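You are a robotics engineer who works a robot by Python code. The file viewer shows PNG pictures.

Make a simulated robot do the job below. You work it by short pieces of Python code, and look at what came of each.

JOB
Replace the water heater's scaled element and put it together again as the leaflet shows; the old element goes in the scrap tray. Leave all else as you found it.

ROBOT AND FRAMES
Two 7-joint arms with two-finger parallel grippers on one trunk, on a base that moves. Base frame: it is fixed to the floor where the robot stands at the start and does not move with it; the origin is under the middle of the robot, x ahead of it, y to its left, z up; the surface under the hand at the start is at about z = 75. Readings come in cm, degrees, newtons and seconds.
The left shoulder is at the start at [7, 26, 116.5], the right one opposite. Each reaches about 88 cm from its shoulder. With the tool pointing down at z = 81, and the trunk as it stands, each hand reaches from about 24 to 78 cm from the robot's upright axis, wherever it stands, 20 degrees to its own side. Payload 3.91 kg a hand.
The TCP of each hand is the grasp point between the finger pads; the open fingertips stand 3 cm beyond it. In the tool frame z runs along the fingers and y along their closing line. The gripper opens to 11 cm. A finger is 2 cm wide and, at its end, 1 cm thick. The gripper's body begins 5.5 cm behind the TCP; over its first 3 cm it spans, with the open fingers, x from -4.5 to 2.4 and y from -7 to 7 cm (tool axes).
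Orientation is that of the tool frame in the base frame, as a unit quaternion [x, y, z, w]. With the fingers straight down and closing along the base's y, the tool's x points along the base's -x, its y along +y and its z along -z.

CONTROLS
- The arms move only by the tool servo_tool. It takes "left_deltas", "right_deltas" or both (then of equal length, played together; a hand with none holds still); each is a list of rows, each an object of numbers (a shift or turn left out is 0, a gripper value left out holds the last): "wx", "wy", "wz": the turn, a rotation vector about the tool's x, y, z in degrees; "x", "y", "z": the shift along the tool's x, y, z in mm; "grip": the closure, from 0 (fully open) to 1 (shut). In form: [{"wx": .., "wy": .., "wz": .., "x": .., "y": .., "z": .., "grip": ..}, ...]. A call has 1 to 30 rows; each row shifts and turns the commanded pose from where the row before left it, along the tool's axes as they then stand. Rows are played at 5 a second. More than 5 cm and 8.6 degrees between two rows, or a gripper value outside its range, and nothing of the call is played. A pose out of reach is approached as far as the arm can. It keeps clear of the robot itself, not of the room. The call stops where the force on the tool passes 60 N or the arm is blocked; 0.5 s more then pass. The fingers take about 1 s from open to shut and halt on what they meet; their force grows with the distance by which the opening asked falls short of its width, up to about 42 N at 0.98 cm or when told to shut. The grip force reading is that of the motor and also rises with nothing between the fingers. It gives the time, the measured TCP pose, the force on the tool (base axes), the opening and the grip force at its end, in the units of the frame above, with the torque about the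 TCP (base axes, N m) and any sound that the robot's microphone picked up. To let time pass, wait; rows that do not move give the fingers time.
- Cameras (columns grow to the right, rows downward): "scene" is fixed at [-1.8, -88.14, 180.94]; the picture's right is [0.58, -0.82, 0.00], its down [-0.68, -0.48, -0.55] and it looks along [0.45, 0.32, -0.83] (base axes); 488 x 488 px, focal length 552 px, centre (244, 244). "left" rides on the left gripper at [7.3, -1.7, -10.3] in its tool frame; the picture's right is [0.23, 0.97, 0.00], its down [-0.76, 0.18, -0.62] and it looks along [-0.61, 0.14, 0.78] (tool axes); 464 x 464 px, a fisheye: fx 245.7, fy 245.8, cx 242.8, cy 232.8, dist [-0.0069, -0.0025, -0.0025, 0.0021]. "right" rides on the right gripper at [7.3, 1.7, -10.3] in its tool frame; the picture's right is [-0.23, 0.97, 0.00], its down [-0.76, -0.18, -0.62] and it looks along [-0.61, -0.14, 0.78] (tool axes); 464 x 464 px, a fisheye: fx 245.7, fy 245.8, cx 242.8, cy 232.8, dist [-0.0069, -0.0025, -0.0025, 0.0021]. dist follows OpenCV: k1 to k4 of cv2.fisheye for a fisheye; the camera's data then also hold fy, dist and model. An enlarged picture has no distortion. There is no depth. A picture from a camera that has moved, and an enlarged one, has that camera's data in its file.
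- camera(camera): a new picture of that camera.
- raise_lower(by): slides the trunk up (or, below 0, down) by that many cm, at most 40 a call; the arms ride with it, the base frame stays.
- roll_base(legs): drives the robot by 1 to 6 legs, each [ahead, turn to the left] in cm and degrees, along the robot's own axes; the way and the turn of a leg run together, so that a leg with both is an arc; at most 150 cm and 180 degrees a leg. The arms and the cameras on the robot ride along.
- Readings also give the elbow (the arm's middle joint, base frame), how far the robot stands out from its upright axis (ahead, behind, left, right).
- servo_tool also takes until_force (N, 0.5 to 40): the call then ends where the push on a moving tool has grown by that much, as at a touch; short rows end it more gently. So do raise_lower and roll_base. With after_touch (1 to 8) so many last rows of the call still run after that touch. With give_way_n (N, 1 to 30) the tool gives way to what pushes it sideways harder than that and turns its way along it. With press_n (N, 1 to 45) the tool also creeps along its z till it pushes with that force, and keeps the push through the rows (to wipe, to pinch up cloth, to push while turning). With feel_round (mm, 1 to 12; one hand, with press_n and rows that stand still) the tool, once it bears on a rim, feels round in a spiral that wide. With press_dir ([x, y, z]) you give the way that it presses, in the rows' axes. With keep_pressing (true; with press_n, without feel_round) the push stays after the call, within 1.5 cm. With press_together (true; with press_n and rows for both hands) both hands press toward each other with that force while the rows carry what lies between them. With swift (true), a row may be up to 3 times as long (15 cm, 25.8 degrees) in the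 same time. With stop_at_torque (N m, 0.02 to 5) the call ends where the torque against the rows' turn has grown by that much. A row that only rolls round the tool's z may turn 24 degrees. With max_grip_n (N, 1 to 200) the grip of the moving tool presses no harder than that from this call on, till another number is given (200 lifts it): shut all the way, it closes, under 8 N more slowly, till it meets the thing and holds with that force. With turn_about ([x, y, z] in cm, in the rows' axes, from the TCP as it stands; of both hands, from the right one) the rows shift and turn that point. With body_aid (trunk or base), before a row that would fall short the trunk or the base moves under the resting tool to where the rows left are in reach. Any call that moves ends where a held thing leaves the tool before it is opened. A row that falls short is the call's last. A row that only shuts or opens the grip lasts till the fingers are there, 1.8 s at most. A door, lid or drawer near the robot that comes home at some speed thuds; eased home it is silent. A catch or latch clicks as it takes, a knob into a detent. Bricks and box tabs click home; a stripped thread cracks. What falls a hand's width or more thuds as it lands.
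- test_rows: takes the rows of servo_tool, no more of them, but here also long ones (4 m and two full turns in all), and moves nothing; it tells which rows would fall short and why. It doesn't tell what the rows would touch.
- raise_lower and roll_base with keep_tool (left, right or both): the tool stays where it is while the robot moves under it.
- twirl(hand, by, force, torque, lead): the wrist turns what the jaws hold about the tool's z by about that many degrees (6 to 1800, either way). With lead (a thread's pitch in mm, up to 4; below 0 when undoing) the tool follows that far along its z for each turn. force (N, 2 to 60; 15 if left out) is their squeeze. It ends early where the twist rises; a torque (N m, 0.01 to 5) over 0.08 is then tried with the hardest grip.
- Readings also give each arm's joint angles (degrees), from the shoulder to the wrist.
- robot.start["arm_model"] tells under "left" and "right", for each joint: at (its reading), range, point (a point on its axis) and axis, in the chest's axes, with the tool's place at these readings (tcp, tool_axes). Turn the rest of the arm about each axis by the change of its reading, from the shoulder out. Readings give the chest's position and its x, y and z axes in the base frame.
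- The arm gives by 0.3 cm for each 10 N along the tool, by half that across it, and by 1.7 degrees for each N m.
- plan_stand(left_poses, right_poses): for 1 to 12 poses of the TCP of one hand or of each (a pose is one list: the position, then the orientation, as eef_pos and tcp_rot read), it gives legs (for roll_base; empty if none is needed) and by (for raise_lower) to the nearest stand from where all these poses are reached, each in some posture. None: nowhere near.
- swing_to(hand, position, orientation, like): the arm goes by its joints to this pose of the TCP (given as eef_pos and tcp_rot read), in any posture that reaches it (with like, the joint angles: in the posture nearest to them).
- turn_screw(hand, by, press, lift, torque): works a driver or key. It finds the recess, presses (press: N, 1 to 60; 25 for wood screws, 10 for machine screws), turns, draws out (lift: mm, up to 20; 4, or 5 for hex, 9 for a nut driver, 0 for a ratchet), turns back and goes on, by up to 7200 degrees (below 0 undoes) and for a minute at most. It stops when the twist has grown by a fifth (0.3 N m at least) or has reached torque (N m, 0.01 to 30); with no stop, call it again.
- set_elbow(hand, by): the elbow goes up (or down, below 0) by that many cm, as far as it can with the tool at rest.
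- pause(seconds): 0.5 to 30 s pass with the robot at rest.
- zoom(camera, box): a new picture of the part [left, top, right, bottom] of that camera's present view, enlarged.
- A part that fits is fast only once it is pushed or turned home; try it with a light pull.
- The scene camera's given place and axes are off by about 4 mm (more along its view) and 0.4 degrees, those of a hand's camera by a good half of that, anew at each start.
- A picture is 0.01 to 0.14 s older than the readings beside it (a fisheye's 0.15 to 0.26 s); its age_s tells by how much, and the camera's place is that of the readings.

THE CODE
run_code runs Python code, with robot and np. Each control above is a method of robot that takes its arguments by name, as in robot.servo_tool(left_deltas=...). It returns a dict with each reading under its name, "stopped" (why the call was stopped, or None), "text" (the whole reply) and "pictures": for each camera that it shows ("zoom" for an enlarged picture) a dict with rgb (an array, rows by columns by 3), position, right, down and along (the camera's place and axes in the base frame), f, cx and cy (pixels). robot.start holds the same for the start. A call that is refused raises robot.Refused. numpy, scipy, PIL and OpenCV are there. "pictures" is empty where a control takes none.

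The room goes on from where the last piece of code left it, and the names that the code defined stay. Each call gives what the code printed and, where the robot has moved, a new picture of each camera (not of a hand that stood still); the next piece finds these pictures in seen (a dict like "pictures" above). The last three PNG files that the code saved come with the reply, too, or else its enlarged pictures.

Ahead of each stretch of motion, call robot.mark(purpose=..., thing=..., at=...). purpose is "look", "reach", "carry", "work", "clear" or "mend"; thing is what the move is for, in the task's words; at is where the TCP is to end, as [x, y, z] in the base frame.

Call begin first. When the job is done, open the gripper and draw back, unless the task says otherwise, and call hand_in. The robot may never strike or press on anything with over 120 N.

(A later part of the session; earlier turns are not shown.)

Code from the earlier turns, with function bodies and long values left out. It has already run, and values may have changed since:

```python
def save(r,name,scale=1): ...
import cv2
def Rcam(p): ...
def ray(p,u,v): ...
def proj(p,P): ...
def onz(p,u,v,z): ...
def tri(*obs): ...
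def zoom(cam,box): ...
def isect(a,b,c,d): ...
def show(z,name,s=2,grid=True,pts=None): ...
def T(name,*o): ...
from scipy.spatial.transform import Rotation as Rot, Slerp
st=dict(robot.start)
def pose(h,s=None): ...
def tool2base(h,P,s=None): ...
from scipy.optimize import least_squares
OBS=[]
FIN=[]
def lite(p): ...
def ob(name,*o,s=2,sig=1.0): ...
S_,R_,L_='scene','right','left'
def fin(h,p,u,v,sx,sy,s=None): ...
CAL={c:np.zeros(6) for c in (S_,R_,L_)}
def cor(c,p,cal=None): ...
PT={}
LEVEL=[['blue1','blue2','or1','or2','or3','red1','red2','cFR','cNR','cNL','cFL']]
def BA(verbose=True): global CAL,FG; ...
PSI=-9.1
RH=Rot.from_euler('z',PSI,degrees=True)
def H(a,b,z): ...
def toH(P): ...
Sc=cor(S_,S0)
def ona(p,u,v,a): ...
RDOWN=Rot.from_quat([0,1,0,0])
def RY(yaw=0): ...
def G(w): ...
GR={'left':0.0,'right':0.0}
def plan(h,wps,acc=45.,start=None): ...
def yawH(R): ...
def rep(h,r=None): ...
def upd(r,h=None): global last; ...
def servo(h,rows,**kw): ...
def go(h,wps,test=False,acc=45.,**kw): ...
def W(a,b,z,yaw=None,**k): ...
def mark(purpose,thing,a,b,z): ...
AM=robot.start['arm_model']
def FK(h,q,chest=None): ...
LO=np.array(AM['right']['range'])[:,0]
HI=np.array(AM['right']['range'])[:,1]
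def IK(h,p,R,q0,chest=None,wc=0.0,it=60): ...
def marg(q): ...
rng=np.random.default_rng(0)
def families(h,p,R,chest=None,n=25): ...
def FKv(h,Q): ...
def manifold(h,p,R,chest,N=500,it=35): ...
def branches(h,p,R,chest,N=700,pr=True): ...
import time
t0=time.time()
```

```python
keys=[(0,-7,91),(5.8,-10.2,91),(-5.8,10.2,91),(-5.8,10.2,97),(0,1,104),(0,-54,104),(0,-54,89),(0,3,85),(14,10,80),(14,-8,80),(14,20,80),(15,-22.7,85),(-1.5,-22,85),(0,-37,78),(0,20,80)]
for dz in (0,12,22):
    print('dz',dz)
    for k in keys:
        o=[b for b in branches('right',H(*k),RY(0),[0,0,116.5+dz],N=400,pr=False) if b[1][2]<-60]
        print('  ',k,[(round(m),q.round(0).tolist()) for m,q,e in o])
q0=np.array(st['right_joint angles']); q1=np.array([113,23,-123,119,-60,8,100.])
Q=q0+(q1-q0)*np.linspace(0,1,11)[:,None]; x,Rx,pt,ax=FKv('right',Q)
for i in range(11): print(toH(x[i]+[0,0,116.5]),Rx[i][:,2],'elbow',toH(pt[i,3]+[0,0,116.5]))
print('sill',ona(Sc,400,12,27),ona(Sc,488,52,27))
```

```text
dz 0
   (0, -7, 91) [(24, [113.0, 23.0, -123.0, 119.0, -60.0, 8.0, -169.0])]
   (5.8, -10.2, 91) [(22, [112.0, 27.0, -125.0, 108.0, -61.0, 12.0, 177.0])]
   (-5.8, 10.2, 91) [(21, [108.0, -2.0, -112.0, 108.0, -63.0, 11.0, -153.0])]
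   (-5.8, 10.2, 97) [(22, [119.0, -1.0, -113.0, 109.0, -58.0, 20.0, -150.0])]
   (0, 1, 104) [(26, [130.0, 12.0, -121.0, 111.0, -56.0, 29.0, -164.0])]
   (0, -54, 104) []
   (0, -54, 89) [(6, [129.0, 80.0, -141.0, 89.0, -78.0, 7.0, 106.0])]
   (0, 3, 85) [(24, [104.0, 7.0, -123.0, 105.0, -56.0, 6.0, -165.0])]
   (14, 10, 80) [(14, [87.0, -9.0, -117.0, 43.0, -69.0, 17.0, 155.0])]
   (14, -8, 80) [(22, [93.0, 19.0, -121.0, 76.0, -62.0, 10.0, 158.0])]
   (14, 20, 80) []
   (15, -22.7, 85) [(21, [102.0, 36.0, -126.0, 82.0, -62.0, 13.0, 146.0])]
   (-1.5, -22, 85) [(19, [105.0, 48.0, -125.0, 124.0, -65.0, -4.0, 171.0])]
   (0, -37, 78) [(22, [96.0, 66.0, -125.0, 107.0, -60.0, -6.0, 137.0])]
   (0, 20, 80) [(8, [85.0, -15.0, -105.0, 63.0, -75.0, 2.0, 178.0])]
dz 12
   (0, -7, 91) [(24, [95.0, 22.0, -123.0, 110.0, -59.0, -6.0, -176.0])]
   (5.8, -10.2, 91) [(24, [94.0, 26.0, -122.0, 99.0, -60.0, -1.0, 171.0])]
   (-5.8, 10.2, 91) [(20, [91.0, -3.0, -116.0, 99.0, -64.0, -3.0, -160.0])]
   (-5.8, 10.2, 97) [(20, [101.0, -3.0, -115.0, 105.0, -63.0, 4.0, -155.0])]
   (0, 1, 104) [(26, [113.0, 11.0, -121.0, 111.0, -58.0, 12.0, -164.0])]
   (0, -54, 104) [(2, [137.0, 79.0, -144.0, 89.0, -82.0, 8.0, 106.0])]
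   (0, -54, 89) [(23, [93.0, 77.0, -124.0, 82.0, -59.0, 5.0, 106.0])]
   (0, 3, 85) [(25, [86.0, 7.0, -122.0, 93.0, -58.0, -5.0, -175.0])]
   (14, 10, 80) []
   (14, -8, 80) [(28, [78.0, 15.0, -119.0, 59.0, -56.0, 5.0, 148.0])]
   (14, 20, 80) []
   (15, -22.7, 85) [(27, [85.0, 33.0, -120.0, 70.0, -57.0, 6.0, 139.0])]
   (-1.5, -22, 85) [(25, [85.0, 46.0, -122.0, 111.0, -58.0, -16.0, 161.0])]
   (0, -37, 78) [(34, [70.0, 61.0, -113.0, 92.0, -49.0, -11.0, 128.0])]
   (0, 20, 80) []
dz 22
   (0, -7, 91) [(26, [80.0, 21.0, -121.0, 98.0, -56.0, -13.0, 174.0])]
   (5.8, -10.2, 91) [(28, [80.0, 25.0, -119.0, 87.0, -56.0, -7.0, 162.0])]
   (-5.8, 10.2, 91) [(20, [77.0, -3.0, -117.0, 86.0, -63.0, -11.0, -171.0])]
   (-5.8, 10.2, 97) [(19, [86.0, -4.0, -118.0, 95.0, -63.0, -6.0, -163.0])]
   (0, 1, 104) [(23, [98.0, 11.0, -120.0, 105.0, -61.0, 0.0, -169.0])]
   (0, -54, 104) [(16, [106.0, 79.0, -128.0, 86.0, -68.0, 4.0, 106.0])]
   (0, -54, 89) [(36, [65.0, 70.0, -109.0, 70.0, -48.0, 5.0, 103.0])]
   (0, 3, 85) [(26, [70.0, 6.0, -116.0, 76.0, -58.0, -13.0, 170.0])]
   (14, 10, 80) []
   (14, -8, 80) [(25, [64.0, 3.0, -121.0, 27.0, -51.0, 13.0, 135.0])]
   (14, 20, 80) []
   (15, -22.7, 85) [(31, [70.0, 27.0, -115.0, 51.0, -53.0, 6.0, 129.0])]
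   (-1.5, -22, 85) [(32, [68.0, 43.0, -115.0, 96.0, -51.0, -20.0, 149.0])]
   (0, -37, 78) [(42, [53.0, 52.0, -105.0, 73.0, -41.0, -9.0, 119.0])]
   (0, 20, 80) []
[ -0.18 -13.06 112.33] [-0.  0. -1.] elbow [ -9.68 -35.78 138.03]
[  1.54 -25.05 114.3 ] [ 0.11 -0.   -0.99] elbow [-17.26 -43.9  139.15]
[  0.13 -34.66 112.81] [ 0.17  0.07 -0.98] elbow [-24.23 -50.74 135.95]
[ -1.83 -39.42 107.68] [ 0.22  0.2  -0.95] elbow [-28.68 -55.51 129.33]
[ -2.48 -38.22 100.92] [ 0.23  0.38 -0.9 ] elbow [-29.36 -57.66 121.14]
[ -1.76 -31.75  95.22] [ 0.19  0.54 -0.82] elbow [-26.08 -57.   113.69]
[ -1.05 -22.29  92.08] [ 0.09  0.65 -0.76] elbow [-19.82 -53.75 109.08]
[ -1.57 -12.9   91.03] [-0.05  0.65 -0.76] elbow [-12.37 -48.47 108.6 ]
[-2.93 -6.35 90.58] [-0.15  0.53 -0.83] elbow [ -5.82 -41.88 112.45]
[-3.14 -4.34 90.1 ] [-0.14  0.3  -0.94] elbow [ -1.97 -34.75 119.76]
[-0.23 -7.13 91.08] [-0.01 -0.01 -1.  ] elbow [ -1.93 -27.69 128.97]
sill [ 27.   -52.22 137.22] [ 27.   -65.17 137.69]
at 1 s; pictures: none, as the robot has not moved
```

```python
for dz in (0,8,15):
    print('dz',dz)
    for h,ks in (('left',[(-5.8,10.2,91),(-5.8,10.2,96),(0,1,91),(0,1,104),(8,25,104),(8,25,90),(-7,24,80),(2,28,112)]),('right',[(0,-22,97),(0,-37,95),(0,-45,88),(-5,-50,78),(5,-37,78),(-7,-37,78),(-7,-37,92)])):
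      for k in ks:
        o=[b for b in branches(h,H(*k),RY(0),[0,0,116.5+dz],N=400,pr=False) if b[1][2]<-60]
        print('  ',h,k,[(round(m),q.round(0).tolist()) for m,q,e in o])
```

```text
dz 0
   left (-5.8, 10.2, 91) [(19, [111.0, -4.0, -115.0, 107.0, -59.0, 12.0, -170.0])]
   left (-5.8, 10.2, 96) [(21, [116.0, -2.0, -111.0, 108.0, -62.0, 18.0, -169.0])]
   left (0, 1, 91) [(7, [100.0, -16.0, -103.0, 75.0, -77.0, 13.0, 173.0])]
   left (0, 1, 104) [(7, [119.0, -16.0, -103.0, 76.0, -76.0, 32.0, 174.0])]
   left (8, 25, 104) [(21, [123.0, 7.0, -126.0, 81.0, -63.0, 37.0, 153.0])]
   left (8, 25, 90) [(22, [107.0, 8.0, -125.0, 81.0, -60.0, 21.0, 155.0])]
   left (-7, 24, 80) [(24, [96.0, 15.0, -122.0, 113.0, -60.0, -6.0, 175.0])]
   left (2, 28, 112) [(17, [138.0, 13.0, -130.0, 95.0, -60.0, 44.0, 158.0])]
   right (0, -22, 97) [(17, [127.0, 46.0, -130.0, 125.0, -66.0, 14.0, 173.0])]
   right (0, -37, 95) [(5, [129.0, 68.0, -132.0, 116.0, -79.0, 10.0, 143.0])]
   right (0, -45, 88) [(7, [117.0, 76.0, -129.0, 104.0, -77.0, 3.0, 125.0])]
   right (-5, -50, 78) [(21, [96.0, 84.0, -123.0, 100.0, -63.0, -4.0, 114.0])]
   right (5, -37, 78) [(23, [93.0, 61.0, -122.0, 96.0, -61.0, -1.0, 133.0])]
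   right (-7, -37, 78) [(19, [89.0, 75.0, -118.0, 120.0, -65.0, -14.0, 141.0])]
   right (-7, -37, 92) [(3, [138.0, 74.0, -144.0, 131.0, -77.0, 4.0, 150.0])]
dz 8
   left (-5.8, 10.2, 91) [(19, [99.0, -4.0, -117.0, 102.0, -61.0, 3.0, -174.0])]
   left (-5.8, 10.2, 96) [(20, [105.0, -3.0, -114.0, 105.0, -62.0, 8.0, -172.0])]
   left (0, 1, 91) [(6, [88.0, -17.0, -103.0, 69.0, -78.0, 2.0, 168.0])]
   left (0, 1, 104) [(6, [110.0, -17.0, -107.0, 79.0, -71.0, 23.0, 177.0])]
   left (8, 25, 104) [(22, [114.0, 8.0, -125.0, 83.0, -61.0, 28.0, 155.0])]
   left (8, 25, 90) [(24, [96.0, 7.0, -123.0, 76.0, -60.0, 14.0, 151.0])]
   left (-7, 24, 80) [(25, [84.0, 15.0, -121.0, 103.0, -59.0, -13.0, 167.0])]
   left (2, 28, 112) [(21, [126.0, 16.0, -123.0, 99.0, -63.0, 31.0, 161.0])]
   right (0, -22, 97) [(18, [114.0, 46.0, -129.0, 123.0, -63.0, 2.0, 171.0])]
   right (0, -37, 95) [(13, [117.0, 67.0, -134.0, 114.0, -69.0, 2.0, 142.0])]
   right (0, -45, 88) [(19, [102.0, 74.0, -128.0, 100.0, -63.0, -1.0, 123.0])]
   right (-5, -50, 78) [(34, [69.0, 78.0, -109.0, 91.0, -50.0, -5.0, 111.0])]
   right (5, -37, 78) [(30, [78.0, 58.0, -116.0, 87.0, -54.0, -4.0, 128.0])]
   right (-7, -37, 78) [(30, [69.0, 71.0, -110.0, 110.0, -54.0, -19.0, 134.0])]
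   right (-7, -37, 92) [(14, [112.0, 76.0, -131.0, 126.0, -70.0, -8.0, 146.0])]
dz 15
   left (-5.8, 10.2, 91) [(19, [87.0, -4.0, -117.0, 95.0, -63.0, -5.0, 180.0])]
   left (-5.8, 10.2, 96) [(17, [92.0, -3.0, -112.0, 100.0, -67.0, -2.0, -177.0])]
   left (0, 1, 91) [(5, [78.0, -18.0, -102.0, 60.0, -77.0, -6.0, 160.0])]
   left (0, 1, 104) [(6, [99.0, -17.0, -106.0, 75.0, -74.0, 13.0, 174.0])]
   left (8, 25, 104) [(22, [105.0, 8.0, -123.0, 80.0, -62.0, 19.0, 154.0])]
   left (8, 25, 90) [(24, [86.0, 6.0, -120.0, 67.0, -60.0, 8.0, 145.0])]
   left (-7, 24, 80) [(27, [73.0, 15.0, -119.0, 92.0, -57.0, -17.0, 157.0])]
   left (2, 28, 112) [(22, [119.0, 17.0, -125.0, 101.0, -60.0, 22.0, 163.0])]
   right (0, -22, 97) [(20, [99.0, 47.0, -123.0, 118.0, -64.0, -6.0, 167.0])]
   right (0, -37, 95) [(20, [97.0, 68.0, -123.0, 109.0, -64.0, -5.0, 138.0])]
   right (0, -45, 88) [(29, [83.0, 71.0, -118.0, 93.0, -55.0, -4.0, 120.0])]
   right (-5, -50, 78) [(42, [54.0, 72.0, -103.0, 81.0, -42.0, -4.0, 108.0])]
   right (5, -37, 78) [(34, [67.0, 53.0, -113.0, 75.0, -47.0, -4.0, 123.0])]
   right (-7, -37, 78) [(38, [55.0, 66.0, -103.0, 99.0, -46.0, -20.0, 126.0])]
   right (-7, -37, 92) [(23, [91.0, 74.0, -123.0, 119.0, -61.0, -15.0, 141.0])]
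at 1 s; pictures: none, as the robot has not moved
```

```python
mark('reach','knob',-0.1,-7,99)
upd(robot.raise_lower(by=15,keep_tool='left'),'right'); rep('left'); print(st['chest position'])
if last['stopped'] is None:
    q,e=IK('right',H(-0.1,-7,99),RY(90),[102,23,-122,114,-59,0,92]); print(q,e)
    q0=np.array(st['right_joint angles']); Q=q0+(q-q0)*np.linspace(0,1,11)[:,None]; x,Rx,pt,ax=FKv('right',Q)
    P=np.array([toH(a+st['chest position']) for a in x]); print(P)
    if P[:,2].min()>97 and P[:,0].max()<8:
        upd(robot.swing_to(hand='right',position=H(-0.1,-7,99).tolist(),orientation=RY(90).as_quat().tolist(),like=q.tolist()),'right')
```

```text
right t=4.3 H=[ -0.18 -13.02 127.3 ] yaw=5.0 lean=[-0.04  0.34] F=[ 0.13  0.43 -0.6 ] T=[ 0.   -0.03  0.  ] w=8.1 gf=0.0 stop=None q=[-47.5, 145.3, 74.0, 115.8, -83.3, 35.0, 172.5]
left t=4.3 H=[  9.35  28.15 112.77] yaw=9.2 lean=[-0.09 -0.13] F=[-0.   -0.61  0.7 ] T=[ 0.01 -0.01  0.01] w=11.0 gf=0.1 stop=None q=[111.2, 11.3, -117.8, 76.1, -72.3, 25.8, 153.7]
[-0.06, -0.06, 131.4]
[ 102.02   22.86 -122.37  114.73  -60.4    -0.92   97.54] 9.573771382325022e-05
[[ -0.15 -13.06 127.24]
 [  1.97 -25.21 128.67]
 [  0.8  -35.27 126.73]
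 [ -1.29 -40.65 121.06]
 [ -2.35 -40.07 113.46]
 [ -2.07 -34.02 106.57]
 [ -1.52 -24.62 102.13]
 [ -1.9  -14.9  100.06]
 [ -3.04  -7.75  99.08]
 [ -3.16  -5.    98.37]
 [ -0.1   -7.    99.  ]]
Traceback (most recent call last):
  File "code16", line 9, in <module>
    upd(robot.swing_to(hand='right',position=H(-0.1,-7,99).tolist(),orientation=RY(90).as_quat().tolist(),like=q.tolist()),'right')
        ~~~~~~~~~~~~~~^^^^^^^^^^^^^^^^^^^^^^^^^^^^^^^^^^^^^^^^^^^^^^^^^^^^^^^^^^^^^^^^^^^^^^^^^^^^^^^^^^^^^^^^^^^^^^^^^^^^
Refused: it found no way there; nothing moved
at 4 s; pictures: scene, right
```

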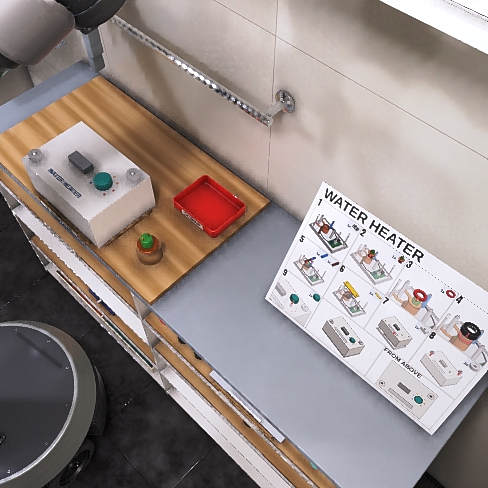

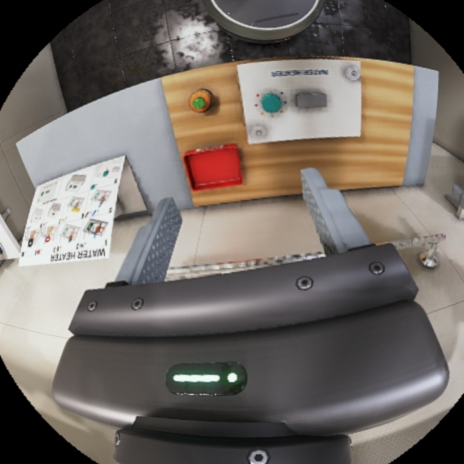

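```python
r2=zoom('right',[235,50,375,190])
def dev(q0,q):
    Q=q0+(q-q0)*np.linspace(0,1,41)[:,None]; x,Rx,pt,ax=FKv('right',Q); x=x+st['chest position']
    d=x[-1]-x[0]; t=np.clip((x-x[0])@d/(d@d),0,1); D=np.linalg.norm(x-x[0]-t[:,None]*d,axis=1)
    return D.max().round(1),(min(x[0,2],x[-1,2])-x[:,2].min()).round(1),toH(x)[:,0].max().round(1),toH(x)[:,1].min().round(1)
for k in [(0,-15,103),(0,-22,103),(0,-28,103),(0,-34,103),(0,-28,108),(0,-22,110),(0,-15,115),(0,-40,103),(-3,-30,100)]:
    o=[b for b in branches('right',H(*k),RY(90),st['chest position'],N=400,pr=False) if b[1][2]<-60]
    for m,q,e in o: print(k,round(m),q.round(0),dev(q0,q))
qT=np.array([102.02,22.86,-122.37,114.73,-60.4,-0.92,97.54])
for s in (.3,.4,.5,.6,.7):
    qm=q0+(qT-q0)*s; print(s,dev(q0,qm),dev(qm,qT))
```

```text
(0, -15, 103) 22 [ 110.   35. -125.  122.  -62.    2.   91.] (np.float64(27.9), np.float64(1.3), np.float64(1.7), np.float64(-41.5))
(0, -22, 103) 19 [ 111.   47. -126.  123.  -65.    1.   81.] (np.float64(26.2), np.float64(1.5), np.float64(1.6), np.float64(-43.2))
(0, -28, 103) 17 [ 113.   56. -129.  121.  -67.    1.   70.] (np.float64(24.6), np.float64(1.5), np.float64(1.7), np.float64(-45.0))
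(0, -34, 103) 14 [ 115.   64. -130.  117.  -70.    2.   58.] (np.float64(23.4), np.float64(1.3), np.float64(1.8), np.float64(-47.4))
(0, -28, 108) 12 [ 121.   56. -128.  123.  -72.    8.   71.] (np.float64(23.0), np.float64(2.3), np.float64(1.4), np.float64(-44.4))
(0, -22, 110) 18 [ 123.   46. -129.  125.  -66.   11.   83.] (np.float64(24.2), np.float64(2.6), np.float64(1.3), np.float64(-42.0))
(0, -15, 115) 20 [ 128.   35. -126.  124.  -63.   19.   93.] (np.float64(26.1), np.float64(2.9), np.float64(1.1), np.float64(-39.7))
(0, -40, 103) 11 [ 118.   71. -131.  111.  -73.    3.   46.] (np.float64(22.8), np.float64(1.1), np.float64(2.0), np.float64(-50.2))
(-3, -30, 100) 18 [ 109.   61. -129.  125.  -66.   -5.   69.] (np.float64(24.7), np.float64(0.8), np.float64(1.8), np.float64(-46.0))
0.3 (np.float64(5.4), np.float64(0.0), np.float64(2.0), np.float64(-40.7)) (np.float64(8.6), np.float64(0.7), np.float64(-0.1), np.float64(-41.1))
0.4 (np.float64(9.9), np.float64(0.0), np.float64(2.0), np.float64(-41.2)) (np.float64(4.5), np.float64(0.7), np.float64(-0.1), np.float64(-40.1))
0.5 (np.float64(15.9), np.float64(0.0), np.float64(2.0), np.float64(-41.2)) (np.float64(3.8), np.float64(0.7), np.float64(-0.1), np.float64(-34.0))
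0.6 (np.float64(22.5), np.float64(0.0), np.float64(2.0), np.float64(-41.1)) (np.float64(3.8), np.float64(0.7), np.float64(-0.1), np.float64(-24.6))
0.7 (np.float64(27.4), np.float64(0.0), np.float64(2.0), np.float64(-41.1)) (np.float64(3.8), np.float64(0.7), np.float64(-0.1), np.float64(-14.9))
at 4 s; pictures: 036_zoom.png
```

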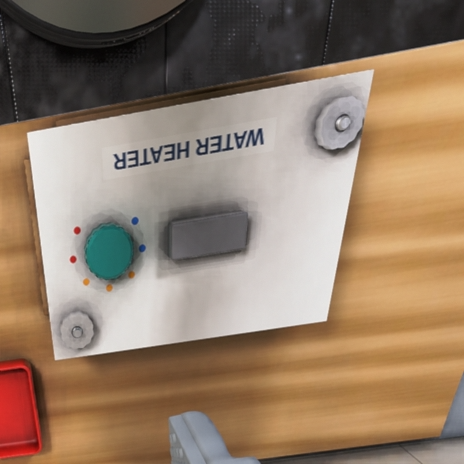

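```python
def zoom_at(cam,P,size=80):
    """enlarged picture centred on base point P"""
    p=robot.camera(camera=cam)['pictures'][cam]; u,v=proj(cor(cam,p),P); n=p['rgb'].shape[0]
    x0=float(np.clip(u-size/2,0,n-size)); y0=float(np.clip(v-size/2,0,n-size))
    return zoom(cam,[x0,y0,x0+size,y0+size])
DOTS=['blue1','blue2','or1','or2','or3','red1','red2']
def finddots(cam,z,add=True):
    zc=cor(cam,z); hsv=cv2.cvtColor(z['rgb'],cv2.COLOR_RGB2HSV).astype(float); out={}
    for n in DOTS:
        u,v=proj(zc,PT[n]); dist=np.linalg.norm(PT[n]-zc['position']); rp=0.25*z['f']/dist
        hh=hsv[...,0]; m={'b':(hh>100)&(hh<125),'o':(hh>8)&(hh<28),'r':(hh<6)|(hh>170)}[n[0]]&(hsv[...,1]>120)
        k,lab,stt,cen=cv2.connectedComponentsWithStats(m.astype(np.uint8))
        best=None
        for i in range(1,k):
            d=np.hypot(*(cen[i]+.5-[u,v])); ar=stt[i,4]/(np.pi*rp**2)
            if d<2.5*rp and .4<ar<2.5 and (best is None or d<best[0]): best=(d,cen[i]+.5,ar)
        if best: out[n]=best
    med=np.median([b[2] for b in out.values()]) if out else 0
    for n,b in out.items():
        if b[2]>0.8*med and add: OBS.append((cam,lite(z),b[1][0],b[1][1],n,max(0.7,0.0008*z['f'])))
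    print({n:(round(b[0],1),round(b[2],2)) for n,b in out.items()})
z=zoom_at('right',PT['knobtop'],78); finddots('right',z)
sL=zoom_at('scene',PT['studL'],81); show(sL,'a.png',pts=None)
qm=q0+(qT-q0)*0.4; x,Rx,_,_=FK('right',qm)
mark('reach','knob',-0.1,-7,99)
upd(robot.swing_to(hand='right',position=x.tolist(),orientation=Rot.from_matrix(Rx).as_quat().tolist(),like=qm.tolist()),'right')
if last['stopped'] is None and np.abs(np.array(st['right_joint angles'])-qm).max()<25:
    upd(robot.swing_to(hand='right',position=H(-0.1,-7,99).tolist(),orientation=RY(90).as_quat().tolist(),like=qT.tolist()),'right')
```

```text
{'blue1': (np.float64(4.4), np.float64(1.88)), 'blue2': (np.float64(4.7), np.float64(1.89)), 'or1': (np.float64(4.5), np.float64(1.74)), 'or2': (np.float64(3.5), np.float64(1.68)), 'or3': (np.float64(3.7), np.float64(1.65)), 'red1': (np.float64(3.5), np.float64(1.78)), 'red2': (np.float64(3.7), np.float64(1.87))}
right t=7.1 H=[ -2.37 -40.   113.37] yaw=-14.7 lean=[ 8.84 20.2 ] F=[ 0.89  0.75 -0.7 ] T=[ 0.    0.   -0.01] w=8.1 gf=0.0 stop=None q=[14.4, 95.8, -6.7, 115.5, -74.3, 20.1, 142.2]
right t=10.8 H=[-0.05 -7.02 98.86] yaw=90.1 lean=[-0.1   0.24] F=[-0.35 -0.36 -0.1 ] T=[-0.01 -0.    0.  ] w=8.1 gf=0.1 stop=None q=[100.4, 23.6, -120.9, 114.5, -61.6, -1.9, 96.8]
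at 11 s; pictures: scene, right, a.png
```

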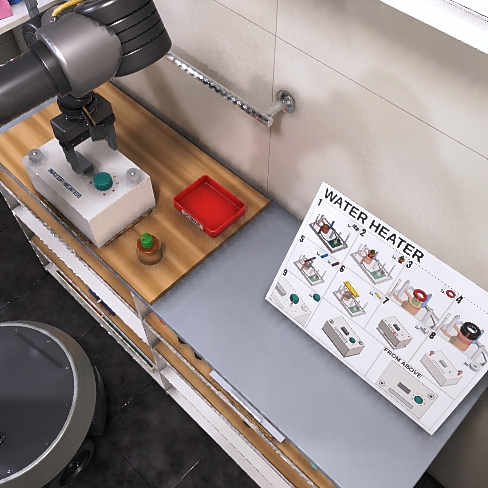

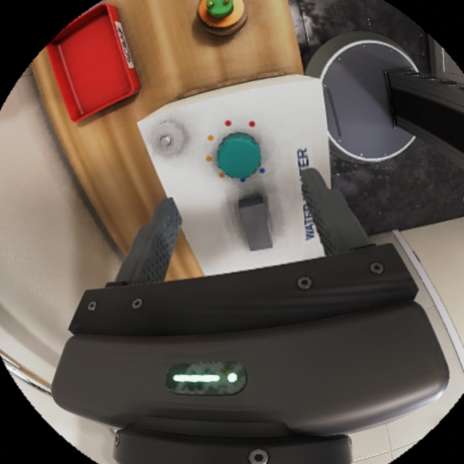

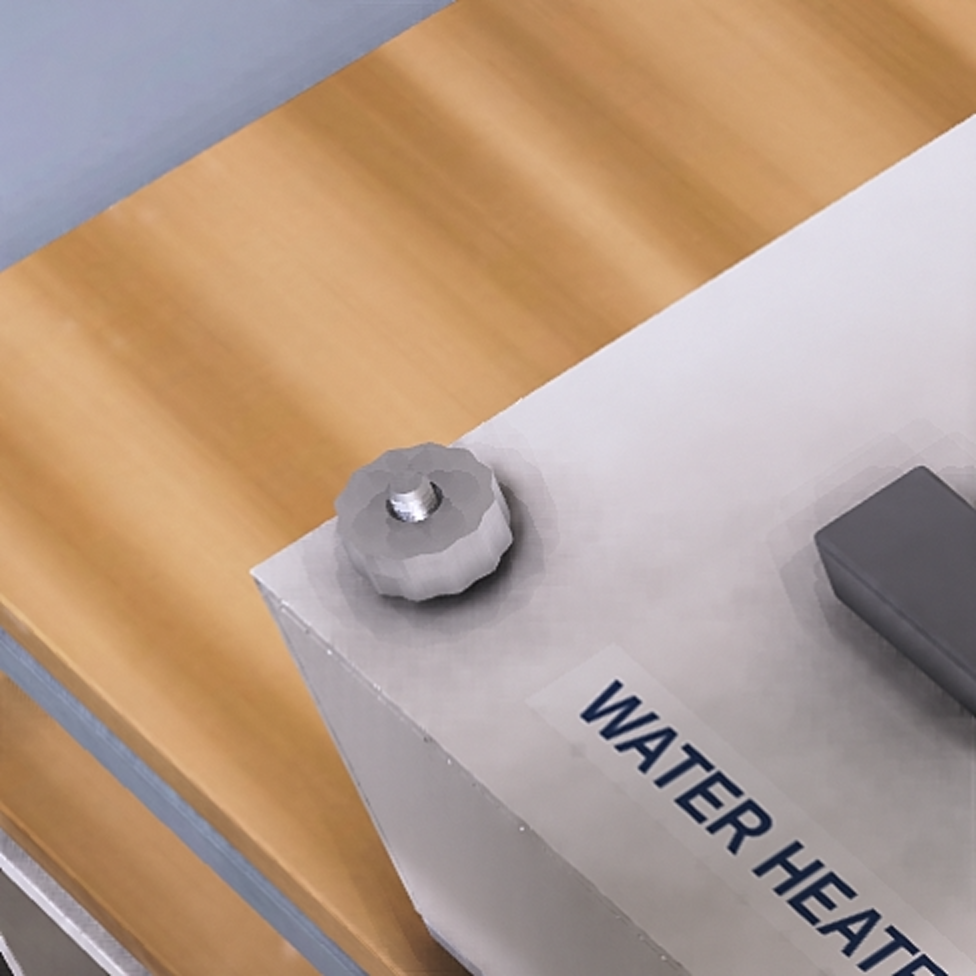

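```python
ob('studL',(S_,sL,408,486),sig=1.5); ob('cNL',(S_,sL,251,572))
k1=zoom_at('right',PT['knobtop'],85); finddots('right',k1)
k2=zoom_at('right',PT['studR'],80)
k3=zoom_at('right',PT['pinN'],70)
show(cor(R_,k1),'a.png',pts=[PT[n] for n in DOTS+['knobtop','hNR','hFR']]); show(cor(R_,k2),'b.png',pts=[PT['studR'],PT['cFR']])
k4=zoom_at('scene',pose('right')[0]+[0,0,-3],81)
tp=[[x,y*st['right_gripper_width']/2,2.96] for x in(-1,1) for y in (-1,1)]
show(cor(S_,k4),'c.png',pts=tool2base('right',tp))
```

```text
{'blue1': (np.float64(14.5), np.float64(1.19)), 'blue2': (np.float64(12.8), np.float64(0.97)), 'or1': (np.float64(11.9), np.float64(1.13)), 'or2': (np.float64(11.4), np.float64(1.34)), 'or3': (np.float64(11.7), np.float64(1.46)), 'red1': (np.float64(14.6), np.float64(1.66)), 'red2': (np.float64(16.6), np.float64(1.61))}
at 11 s; pictures: a.png, b.png, c.png
```

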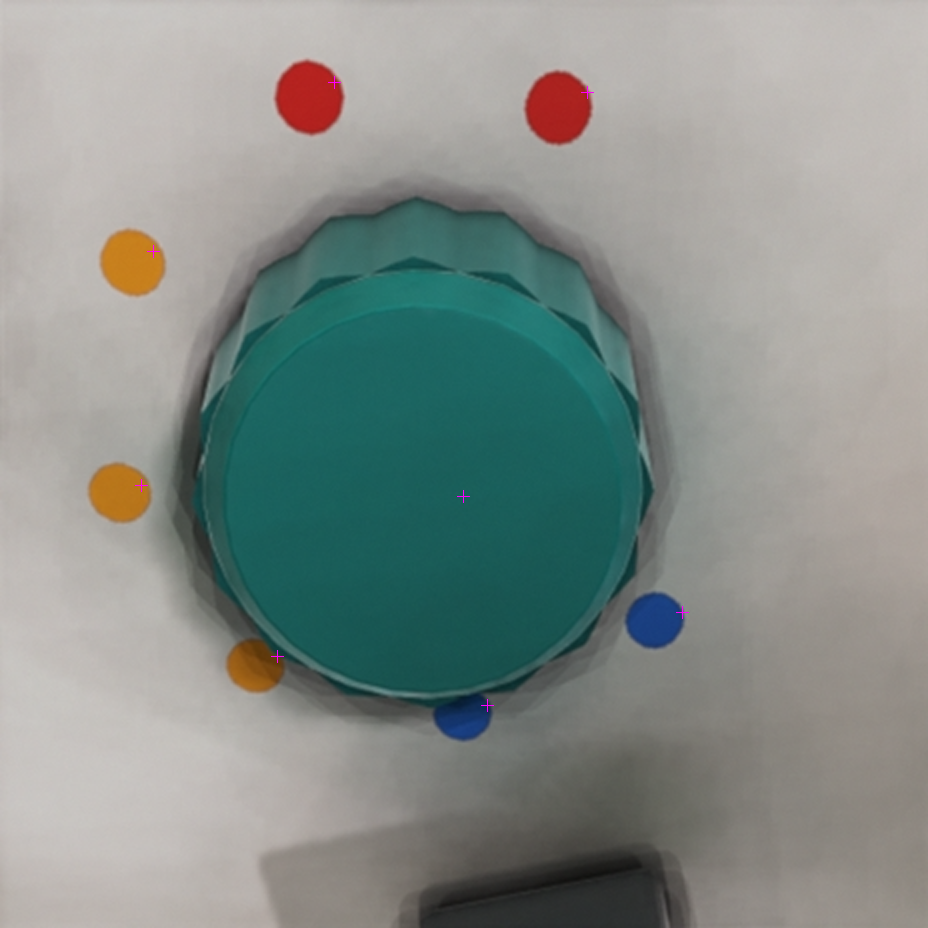

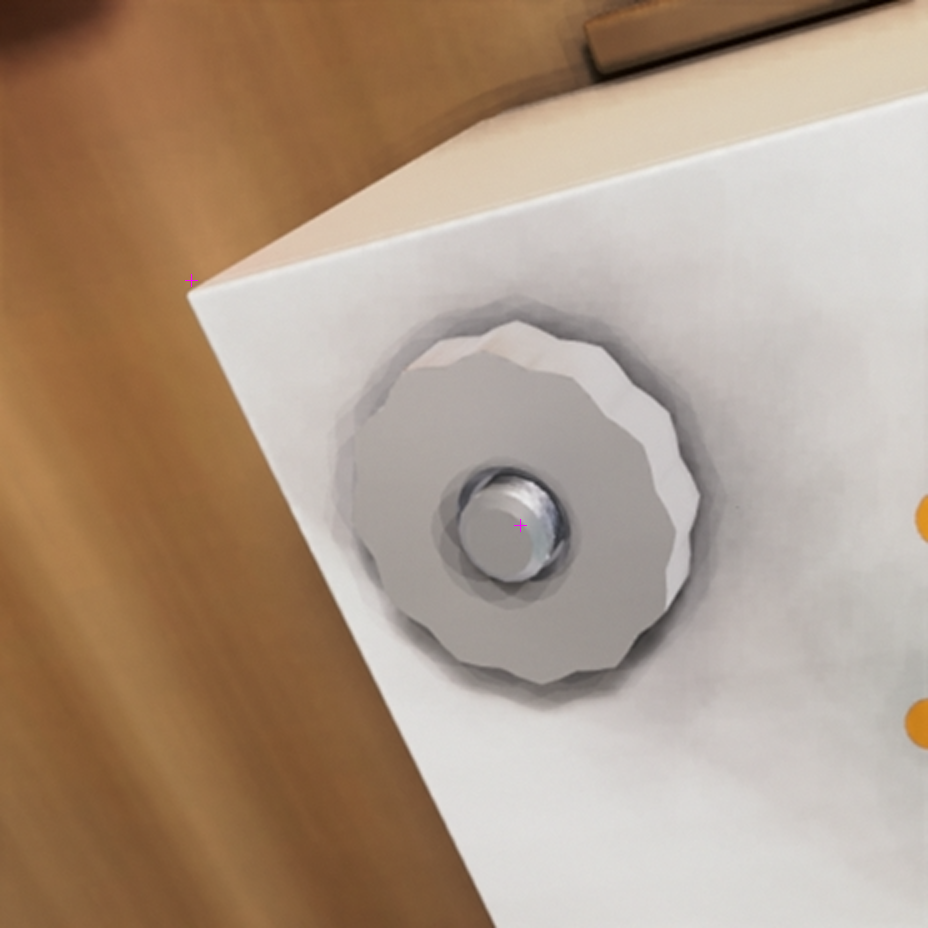

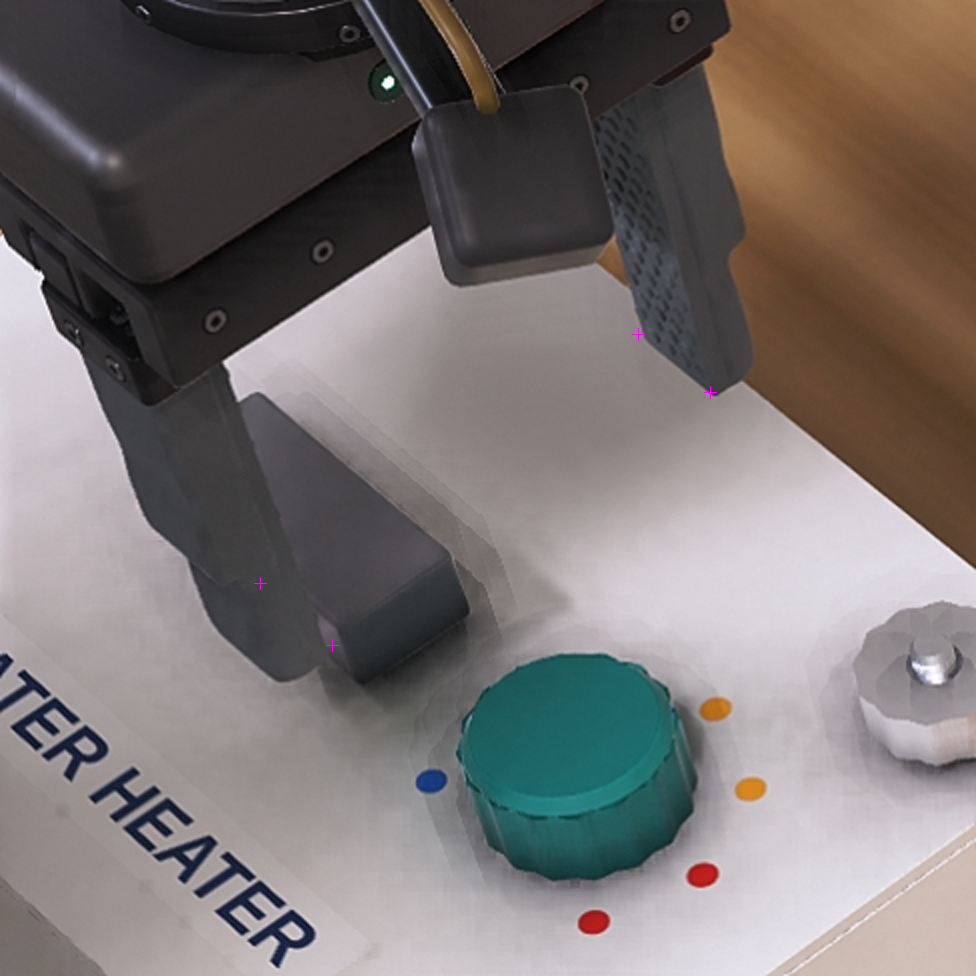

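```python
ob('knobtop',(R_,k1,424,503),sig=2); ob('studR',(R_,k2,495,541),sig=1.5); ob('cFR',(R_,k2,187,294),sig=1.5)
fin(S_,k4,715,396,1,-1,s=None) if False else None
P_,R__=pose('right')
FIN.append((S_,lite(k4),715/2,396/2,P_,R__,1,-1 if (proj(cor(S_,k4),tool2base('right',[1,-4.05,3]))[0]>300) else 1,st['right_gripper_width']/2))
BA()
for n in ['knobtop','studR','studL','cFR','cNR','cNL','cFL','or2','pinN','pinF']: print(n,toH(PT[n]))
print('knob dia',np.linalg.norm(onz(cor(R_,k1),193/2,500/2,89.4)-onz(cor(R_,k1),655/2,490/2,89.4)))
print('nut',onz(cor(R_,k2),484/2,350/2,88.8),onz(cor(R_,k2),543/2,684/2,88.8))
```

```text
{'scene': array([ 0.29, -0.19,  0.16, -0.41, -0.41, -0.04]), 'right': array([ 0.17, -0.32, -0.47,  0.63, -0.09,  0.18]), 'left': array([-0.32, -0.38,  0.16,  0.66, -0.37,  0.09])} [ 0.01 -0.    0.12 -0.03] rms 0.66459045768539
blue1 [ 44.74 -15.53  87.52] +- [0.02 0.05 0.15] [0.5 1.4 0.5 1.  0.6]
blue2 [ 46.83 -15.32  87.52] +- [0.03 0.06 0.15] [1.3 0.4 1. ]
boardFR [ 70.63 -46.37  76.77] +- [0.21 0.21 0.31] [0.2 0.8 0.4]
cFL [57.55 -0.23 87.53] +- [0.07 0.09 0.15] [0.2 0.9 1. ]
cFR [ 53.61 -24.98  87.51] +- [0.05 0.06 0.15] [0.5 1.1 0.6 2. ]
cNL [40.71  2.35 87.5 ] +- [0.05 0.08 0.15] [0.4 0.4 1. ]
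cNR [ 36.78 -22.36  87.51] +- [0.04 0.06 0.15] [0.5 0.6]
hFL [48.96 -7.59 89.27] +- [0.07 0.1  0.18] [0.6 0.7 0.8]
hFR [ 48.07 -13.37  89.2 ] +- [0.06 0.08 0.17] [0.4 0.6 0.2]
hNL [46.52 -7.23 89.22] +- [0.06 0.09 0.17] [0.2 0.2 0.4]
hNR [ 45.65 -12.96  89.19] +- [0.06 0.08 0.17] [0.6 1.4 0.2]
knobtop [ 46.02 -18.2   89.54] +- [0.05 0.06 0.16] [0.8 1.5 0.9 1. ]
or1 [ 48.56 -16.56  87.53] +- [0.03 0.05 0.15] [1.1 1.  0.8 0.5]
or2 [ 49.   -18.63  87.52] +- [0.03 0.05 0.15] [0.4 1.  0.3 0.6 0.2]
or3 [ 47.94 -20.46  87.51] +- [0.03 0.05 0.15] [0.5 1.2 0.7 0.4 0.6]
pinF [ 42.97 -33.01  84.46] +- [0.05 0.06 0.18] [0.6 0.6]
pinN [ 41.47 -32.78  84.49] +- [0.05 0.06 0.18] [0.7 0.7]
red1 [ 45.92 -21.12  87.52] +- [0.03 0.05 0.15] [0.3 1.4 0.1 0.2]
red2 [ 43.98 -20.25  87.52] +- [0.02 0.05 0.15] [0.1 1.2 0.4 0.2]
studL [42.97 -0.37 89.46] +- [0.05 0.08 0.16] [0.5 0.1 0.4]
studR [ 51.31 -22.32  89.49] +- [0.05 0.06 0.16] [1.  1.6 0.5 0.9]
fin [-0.02  1.1  -0.7  -1.25 -0.29 -0.01 -0.1   0.13 -0.21 -0.41 -0.09  0.78  0.16 -0.29 -0.18 -0.15 -1.89  0.41]
knobtop [ 0.18 -6.91 89.54]
studR [  6.06 -10.14  89.49]
studL [-5.65 10.22 89.46]
cFR [  8.75 -12.4   87.51]
cNR [ -8.28 -12.48  87.51]
cNL [-8.3  12.54 87.5 ]
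cFL [ 8.72 12.65 87.53]
or2 [ 3.2  -6.86 87.52]
pinN [ -2.   -22.02  84.49]
pinF [ -0.48 -22.01  84.46]
knob dia 3.982210276944209
nut [ 50.76 -23.64  88.8 ] [ 52.   -20.87  88.8 ]
at 11 s; pictures: none, as the robot has not moved
```

```python
from scipy.sparse import lil_matrix
def vkey(c,p): return (c,)+tuple(np.round(p['position'],2))+tuple(np.round(p['right'],4))
VC={}
def cor(c,p,cal=None,vc=None):
    d=(cal or CAL)[c]+(VC if vc is None else vc).get(vkey(c,p),0); R=Rcam(p); q=dict(p)
    q['position']=np.array(p['position'])+d[:3]@R
    R2=Rot.from_rotvec(np.radians(d[3:])).as_matrix()@R
    q['right'],q['down'],q['along']=R2; return q
EXTRA=[]
def BA(verbose=True,only=None):
    global CAL,FG,VC
    names=sorted({o[4] for o in OBS}); names=[n for n in names if sum(o[4]==n for o in OBS)>1]
    OO=[o for o in OBS if o[4] in names]
    views=sorted({vkey(o[0],o[1]) for o in OO if o[0]!=S_})
    x0=[CAL[c] for c in (S_,R_,L_)]+[np.zeros(4)]
    for n in names: x0.append(PT[n] if n in PT else tri(*[(cor(o[0],o[1]),o[2],o[3]) for o in OBS if o[4]==n])[0])
    nv=22+3*len(names); x0=np.concatenate(x0+[VC.get(v,np.zeros(6)) for v in views]); ix={n:22+3*i for i,n in enumerate(names)}
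    grp={}
    for i,o in enumerate(OO): grp.setdefault(vkey(o[0],o[1]),[]).append(i)
    pre={k:(OO[I[0]][0],OO[I[0]][1],np.array(I),np.array([ix[OO[i][4]] for i in I])[:,None]+np.arange(3),
            np.array([[(OO[i][2]-OO[i][1]['cx'])/OO[i][1]['f'],(OO[i][3]-OO[i][1]['cy'])/OO[i][1]['f']] for i in I]),np.array([OO[i][1]['f']/OO[i][5] for i in I])) for k,I in grp.items()}
    def res(x):
        cal={c:x[6*i:6*i+6] for i,c in enumerate((S_,R_,L_))}; g=x[18:22]; vc={v:x[nv+6*i:nv+6*i+6] for i,v in enumerate(views)}
        r0=np.zeros((len(OO),2))
        for k,(c,p,I,J,xy,w) in pre.items():
            q=cor(c,p,cal,vc); cc=(x[J]-q['position'])@Rcam(q).T; r0[I]=(cc[:,:2]/cc[:,2:]-xy)*w[:,None]
        r=[r0.ravel()]
        for c,p,u,v,P,R,sx,sy,w in FIN:
            X=P+R.apply([sx*(1+g[0])+g[1],sy*(w+g[2]),3+g[3]]); r.append((proj(cor(c,p,cal,{}),X)-[u,v])/2.5)
        r.append(cal[S_]/[.4,.4,.8,.4,.4,.4]); r.append(cal[R_]/.25); r.append(cal[L_]/.25); r.append(g/[.05,.03,.06,.1])
        r.append((x[nv:].reshape(-1,6)/[.03,.03,.03,.07,.07,.07]).ravel())
        for lv in LEVEL:
            zz=np.array([x[ix[n]+2] for n in lv if n in ix]); r.append((zz-zz.mean())/.03)
        for f in EXTRA: r.append(np.atleast_1d(f(lambda n:x[ix[n]:ix[n]+3])))
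        return np.concatenate(r)
    s=least_squares(res,x0,method='lm'); x=s.x
    CAL={c:x[6*i:6*i+6] for i,c in enumerate((S_,R_,L_))}; FG=x[18:22]; VC={v:x[nv+6*i:nv+6*i+6] for i,v in enumerate(views)}
    C=np.sqrt(np.diag(np.linalg.inv(s.jac.T@s.jac)))
    for n in names: PT[n]=x[ix[n]:ix[n]+3]
    r=res(x)
    if verbose:
        print(CAL,FG,'rms',np.sqrt(np.mean(r**2)).round(2),'view max',np.abs(x[nv:].reshape(-1,6)).max(0))
        for n in names:
            if only is None or n in only: print(n,toH(PT[n]),'+-',C[ix[n]:ix[n]+3],np.array([np.hypot(*r[2*i:2*i+2]) for i,o in enumerate(OO) if o[4]==n]).round(1))
        print('fin',r[2*len(OO):2*len(OO)+2*len(FIN)].round(1))
t0=time.time(); BA(); print(time.time()-t0)
```

```text
{'scene': array([ 0.28, -0.19,  0.38, -0.38, -0.35, -0.17]), 'right': array([ 0.18, -0.23, -0.29,  0.3 , -0.07,  0.11]), 'left': array([-0.27, -0.28,  0.32,  0.31, -0.22,  0.04])} [-0.   -0.01  0.05 -0.05] rms 0.52 view max [0.04 0.01 0.02 0.06 0.07 0.03]
blue1 [-1.57 -4.48 87.53] +- [0.04 0.05 0.13] [0.4 0.4 0.3 0.6 0.7]
blue2 [ 0.46 -3.94 87.53] +- [0.05 0.05 0.13] [0.4 0.3 0.5]
boardFR [ 28.7  -30.82  76.78] +- [0.2  0.2  0.28] [0.1 0.4 0.3]
cFL [ 8.66 12.65 87.53] +- [0.07 0.08 0.13] [0.1 0.7 0.6]
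cFR [  8.63 -12.37  87.51] +- [0.06 0.05 0.13] [1.1 1.  0.9 1.6]
cNL [-8.34 12.58 87.51] +- [0.06 0.08 0.13] [0.7 0.2 0.8]
cNR [ -8.34 -12.42  87.52] +- [0.05 0.06 0.13] [0.7 0.8]
hFL [ 1.35  4.05 89.27] +- [0.07 0.09 0.16] [0.6 0.7 0.8]
hFR [ 1.38 -1.79 89.2 ] +- [0.07 0.08 0.15] [0.5 0.7 0.2]
hNL [-1.11  4.03 89.22] +- [0.07 0.08 0.15] [0.3 0.3 0.5]
hNR [-1.08 -1.77 89.19] +- [0.06 0.08 0.15] [0.7 1.2 0.3]
knobtop [ 0.11 -6.9  89.55] +- [0.05 0.06 0.14] [0.9 1.5 0.9 1.1]
or1 [ 2.36 -4.9  87.54] +- [0.05 0.05 0.13] [0.3 0.7 0.5 0.2]
or2 [ 3.11 -6.87 87.53] +- [0.05 0.05 0.13] [0.8 0.3 0.2 0.3 0.4]
or3 [ 2.35 -8.83 87.52] +- [0.04 0.05 0.13] [0.5 0.6 0.6 0.3 0.5]
pinF [ -0.58 -21.92  84.41] +- [0.06 0.06 0.16] [0.3 0.3]
pinN [ -2.1  -21.94  84.45] +- [0.06 0.06 0.16] [0.4 0.4]
red1 [ 0.47 -9.79 87.53] +- [0.04 0.05 0.13] [0.4 0.6 0.5 0.2]
red2 [-1.57 -9.24 87.53] +- [0.04 0.05 0.13] [0.4 0.6 0.6 0.4]
studL [-5.68 10.25 89.47] +- [0.06 0.08 0.14] [0.4 0.1 0.3]
studR [  5.96 -10.11  89.49] +- [0.05 0.05 0.14] [0.8 1.6 0.3 0.9]
fin [-0.3  0.3 -0.7 -1.3 -0.4  0.1 -0.2  0.4 -0.3 -0.4 -0.1  0.7  0.1 -0.5 -0.1 -0.1 -1.6 -0.1]
0.7561101913452148
at 11 s; pictures: none, as the robot has not moved
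```

```python
HC=H(0.15,0.1,0)
mark('reach','knob',-0.03,-6.98,91)
go('right',[W(-0.03,-6.98,94,90,w=5.4,v=14),W(-0.03,-6.98,91.0,v=6)])
def grip(h,n=None,hold=2):
    kw={} if n is None else dict(max_grip_n=n)
    return servo(h,[{'grip':1.0}]+[{}]*hold,**kw)
p,R=pose('right')
if np.linalg.norm(p-H(-0.03,-6.98,91))<0.2: grip('right')
def snap(h,name=None,size=130,P=None):
    z=zoom_at(h,tool2base(h,[0,0,2.5]) if P is None else P,size)
    if name: show(z,name)
    return z
kg=snap('right','a.png',150)
```

```text
right t=17.1 H=[-0.01 -7.06 93.15] yaw=90.0 lean=[ 0.25 -0.06] F=[ 0.15  0.33 -0.5 ] T=[0.   0.   0.03] w=5.52 gf=0.1 stop=None q=[93.0, 22.2, -122.8, 108.7, -59.0, -7.2, 92.8]
    ["right joints allow a turn about the tool's z of: [80.0, -270.0]"]
right t=19.4 H=[-0.01 -7.1  91.17] yaw=90.0 lean=[ 0.25 -0.06] F=[-0.32 -0.56 -0.2 ] T=[-0.    0.03 -0.01] w=5.52 gf=0.0 stop=None q=[90.5, 21.8, -123.3, 106.5, -58.0, -8.7, 91.1]
    ["right joints allow a turn about the tool's z of: [80.0, -270.0]"]
at 19 s; pictures: scene, right, a.png
```

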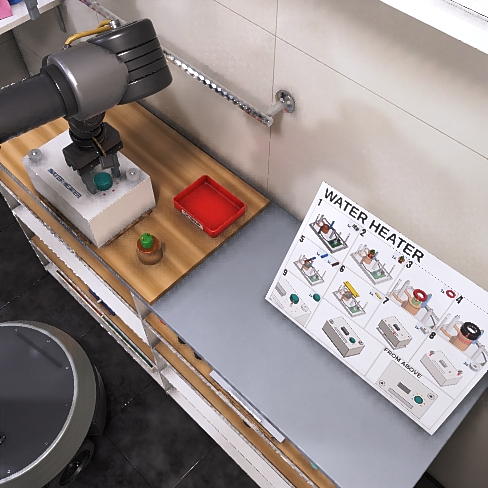

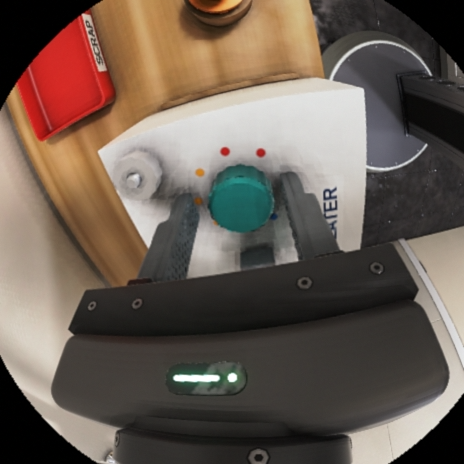

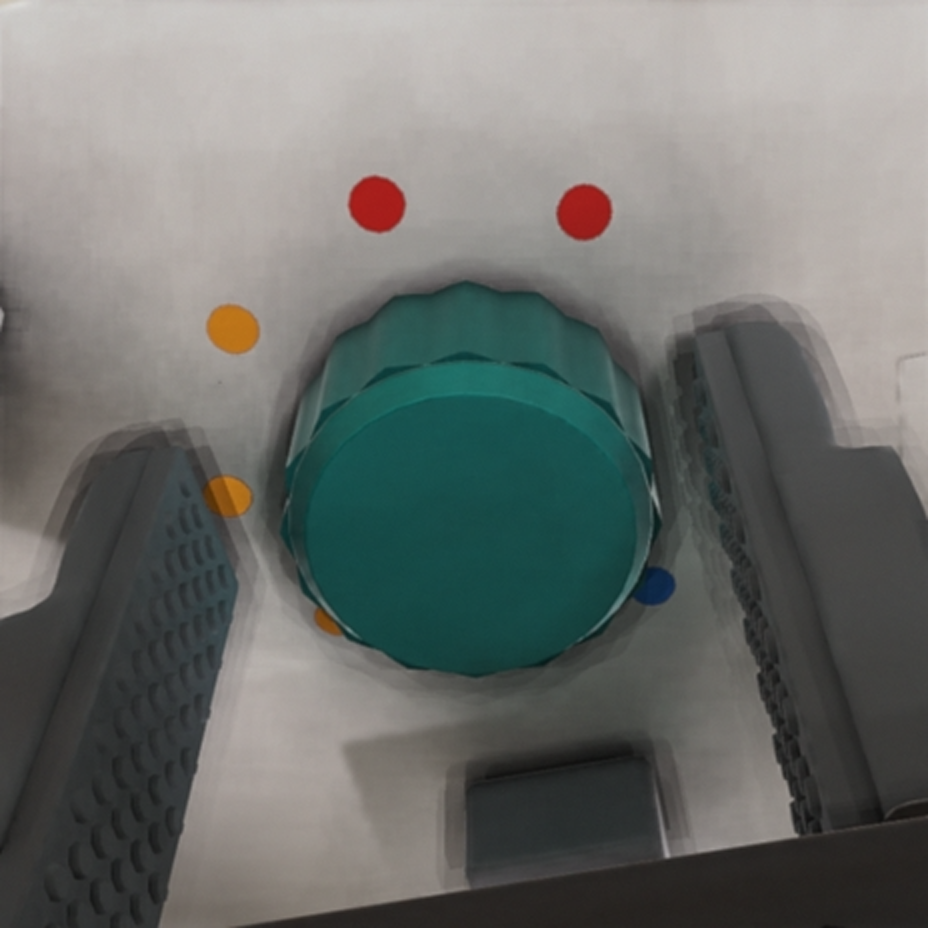

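```python
_plan=plan
def plan(h,wps,acc=45.,start=None):
    wps=[dict(w,v=float(w.get('v',20.))) for w in wps]
    return _plan(h,wps,acc=acc,start=start)
def rowto(h,p,R=None,**k):
    p0,R0_=pose(h); R=R if R is not None else R0_
    d=R0_.inv().apply(p-p0)*10; w=np.degrees((R0_.inv()*R).as_rotvec())
    return dict({a:round(float(b),3) for a,b in dict(x=d[0],y=d[1],z=d[2],wx=w[0],wy=w[1],wz=w[2]).items()},**k)
def grip(h,n=None,hold=2,p=None,R=None):
    kw={} if n is None else dict(max_grip_n=n)
    pre=[] if p is None else [rowto(h,p,R)]
    return servo(h,pre+[{'grip':1.0}]+[{}]*hold,**kw)
finddots('right',kg,add=False)
grip('right',p=H(-0.03,-6.98,91.0),R=RY(90))
kg2=snap('right','a.png',150)
```

```text
{'blue1': (np.float64(3.9), np.float64(0.82)), 'or2': (np.float64(0.7), np.float64(1.19)), 'or3': (np.float64(1.8), np.float64(1.28)), 'red1': (np.float64(3.0), np.float64(1.45)), 'red2': (np.float64(3.6), np.float64(1.4))}
right t=20.6 H=[-0.18 -6.92 90.75] yaw=90.1 lean=[-0.21 -0.42] F=[-0.99 -0.16  0.6 ] T=[ 0.05  0.02 -0.02] w=3.9 gf=42.1 stop=None q=[90.2, 21.4, -123.3, 106.0, -58.1, -8.3, 91.1]
    ["right joints allow a turn about the tool's z of: [80.0, -270.0]"]
at 21 s; pictures: scene, right, a.png
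```

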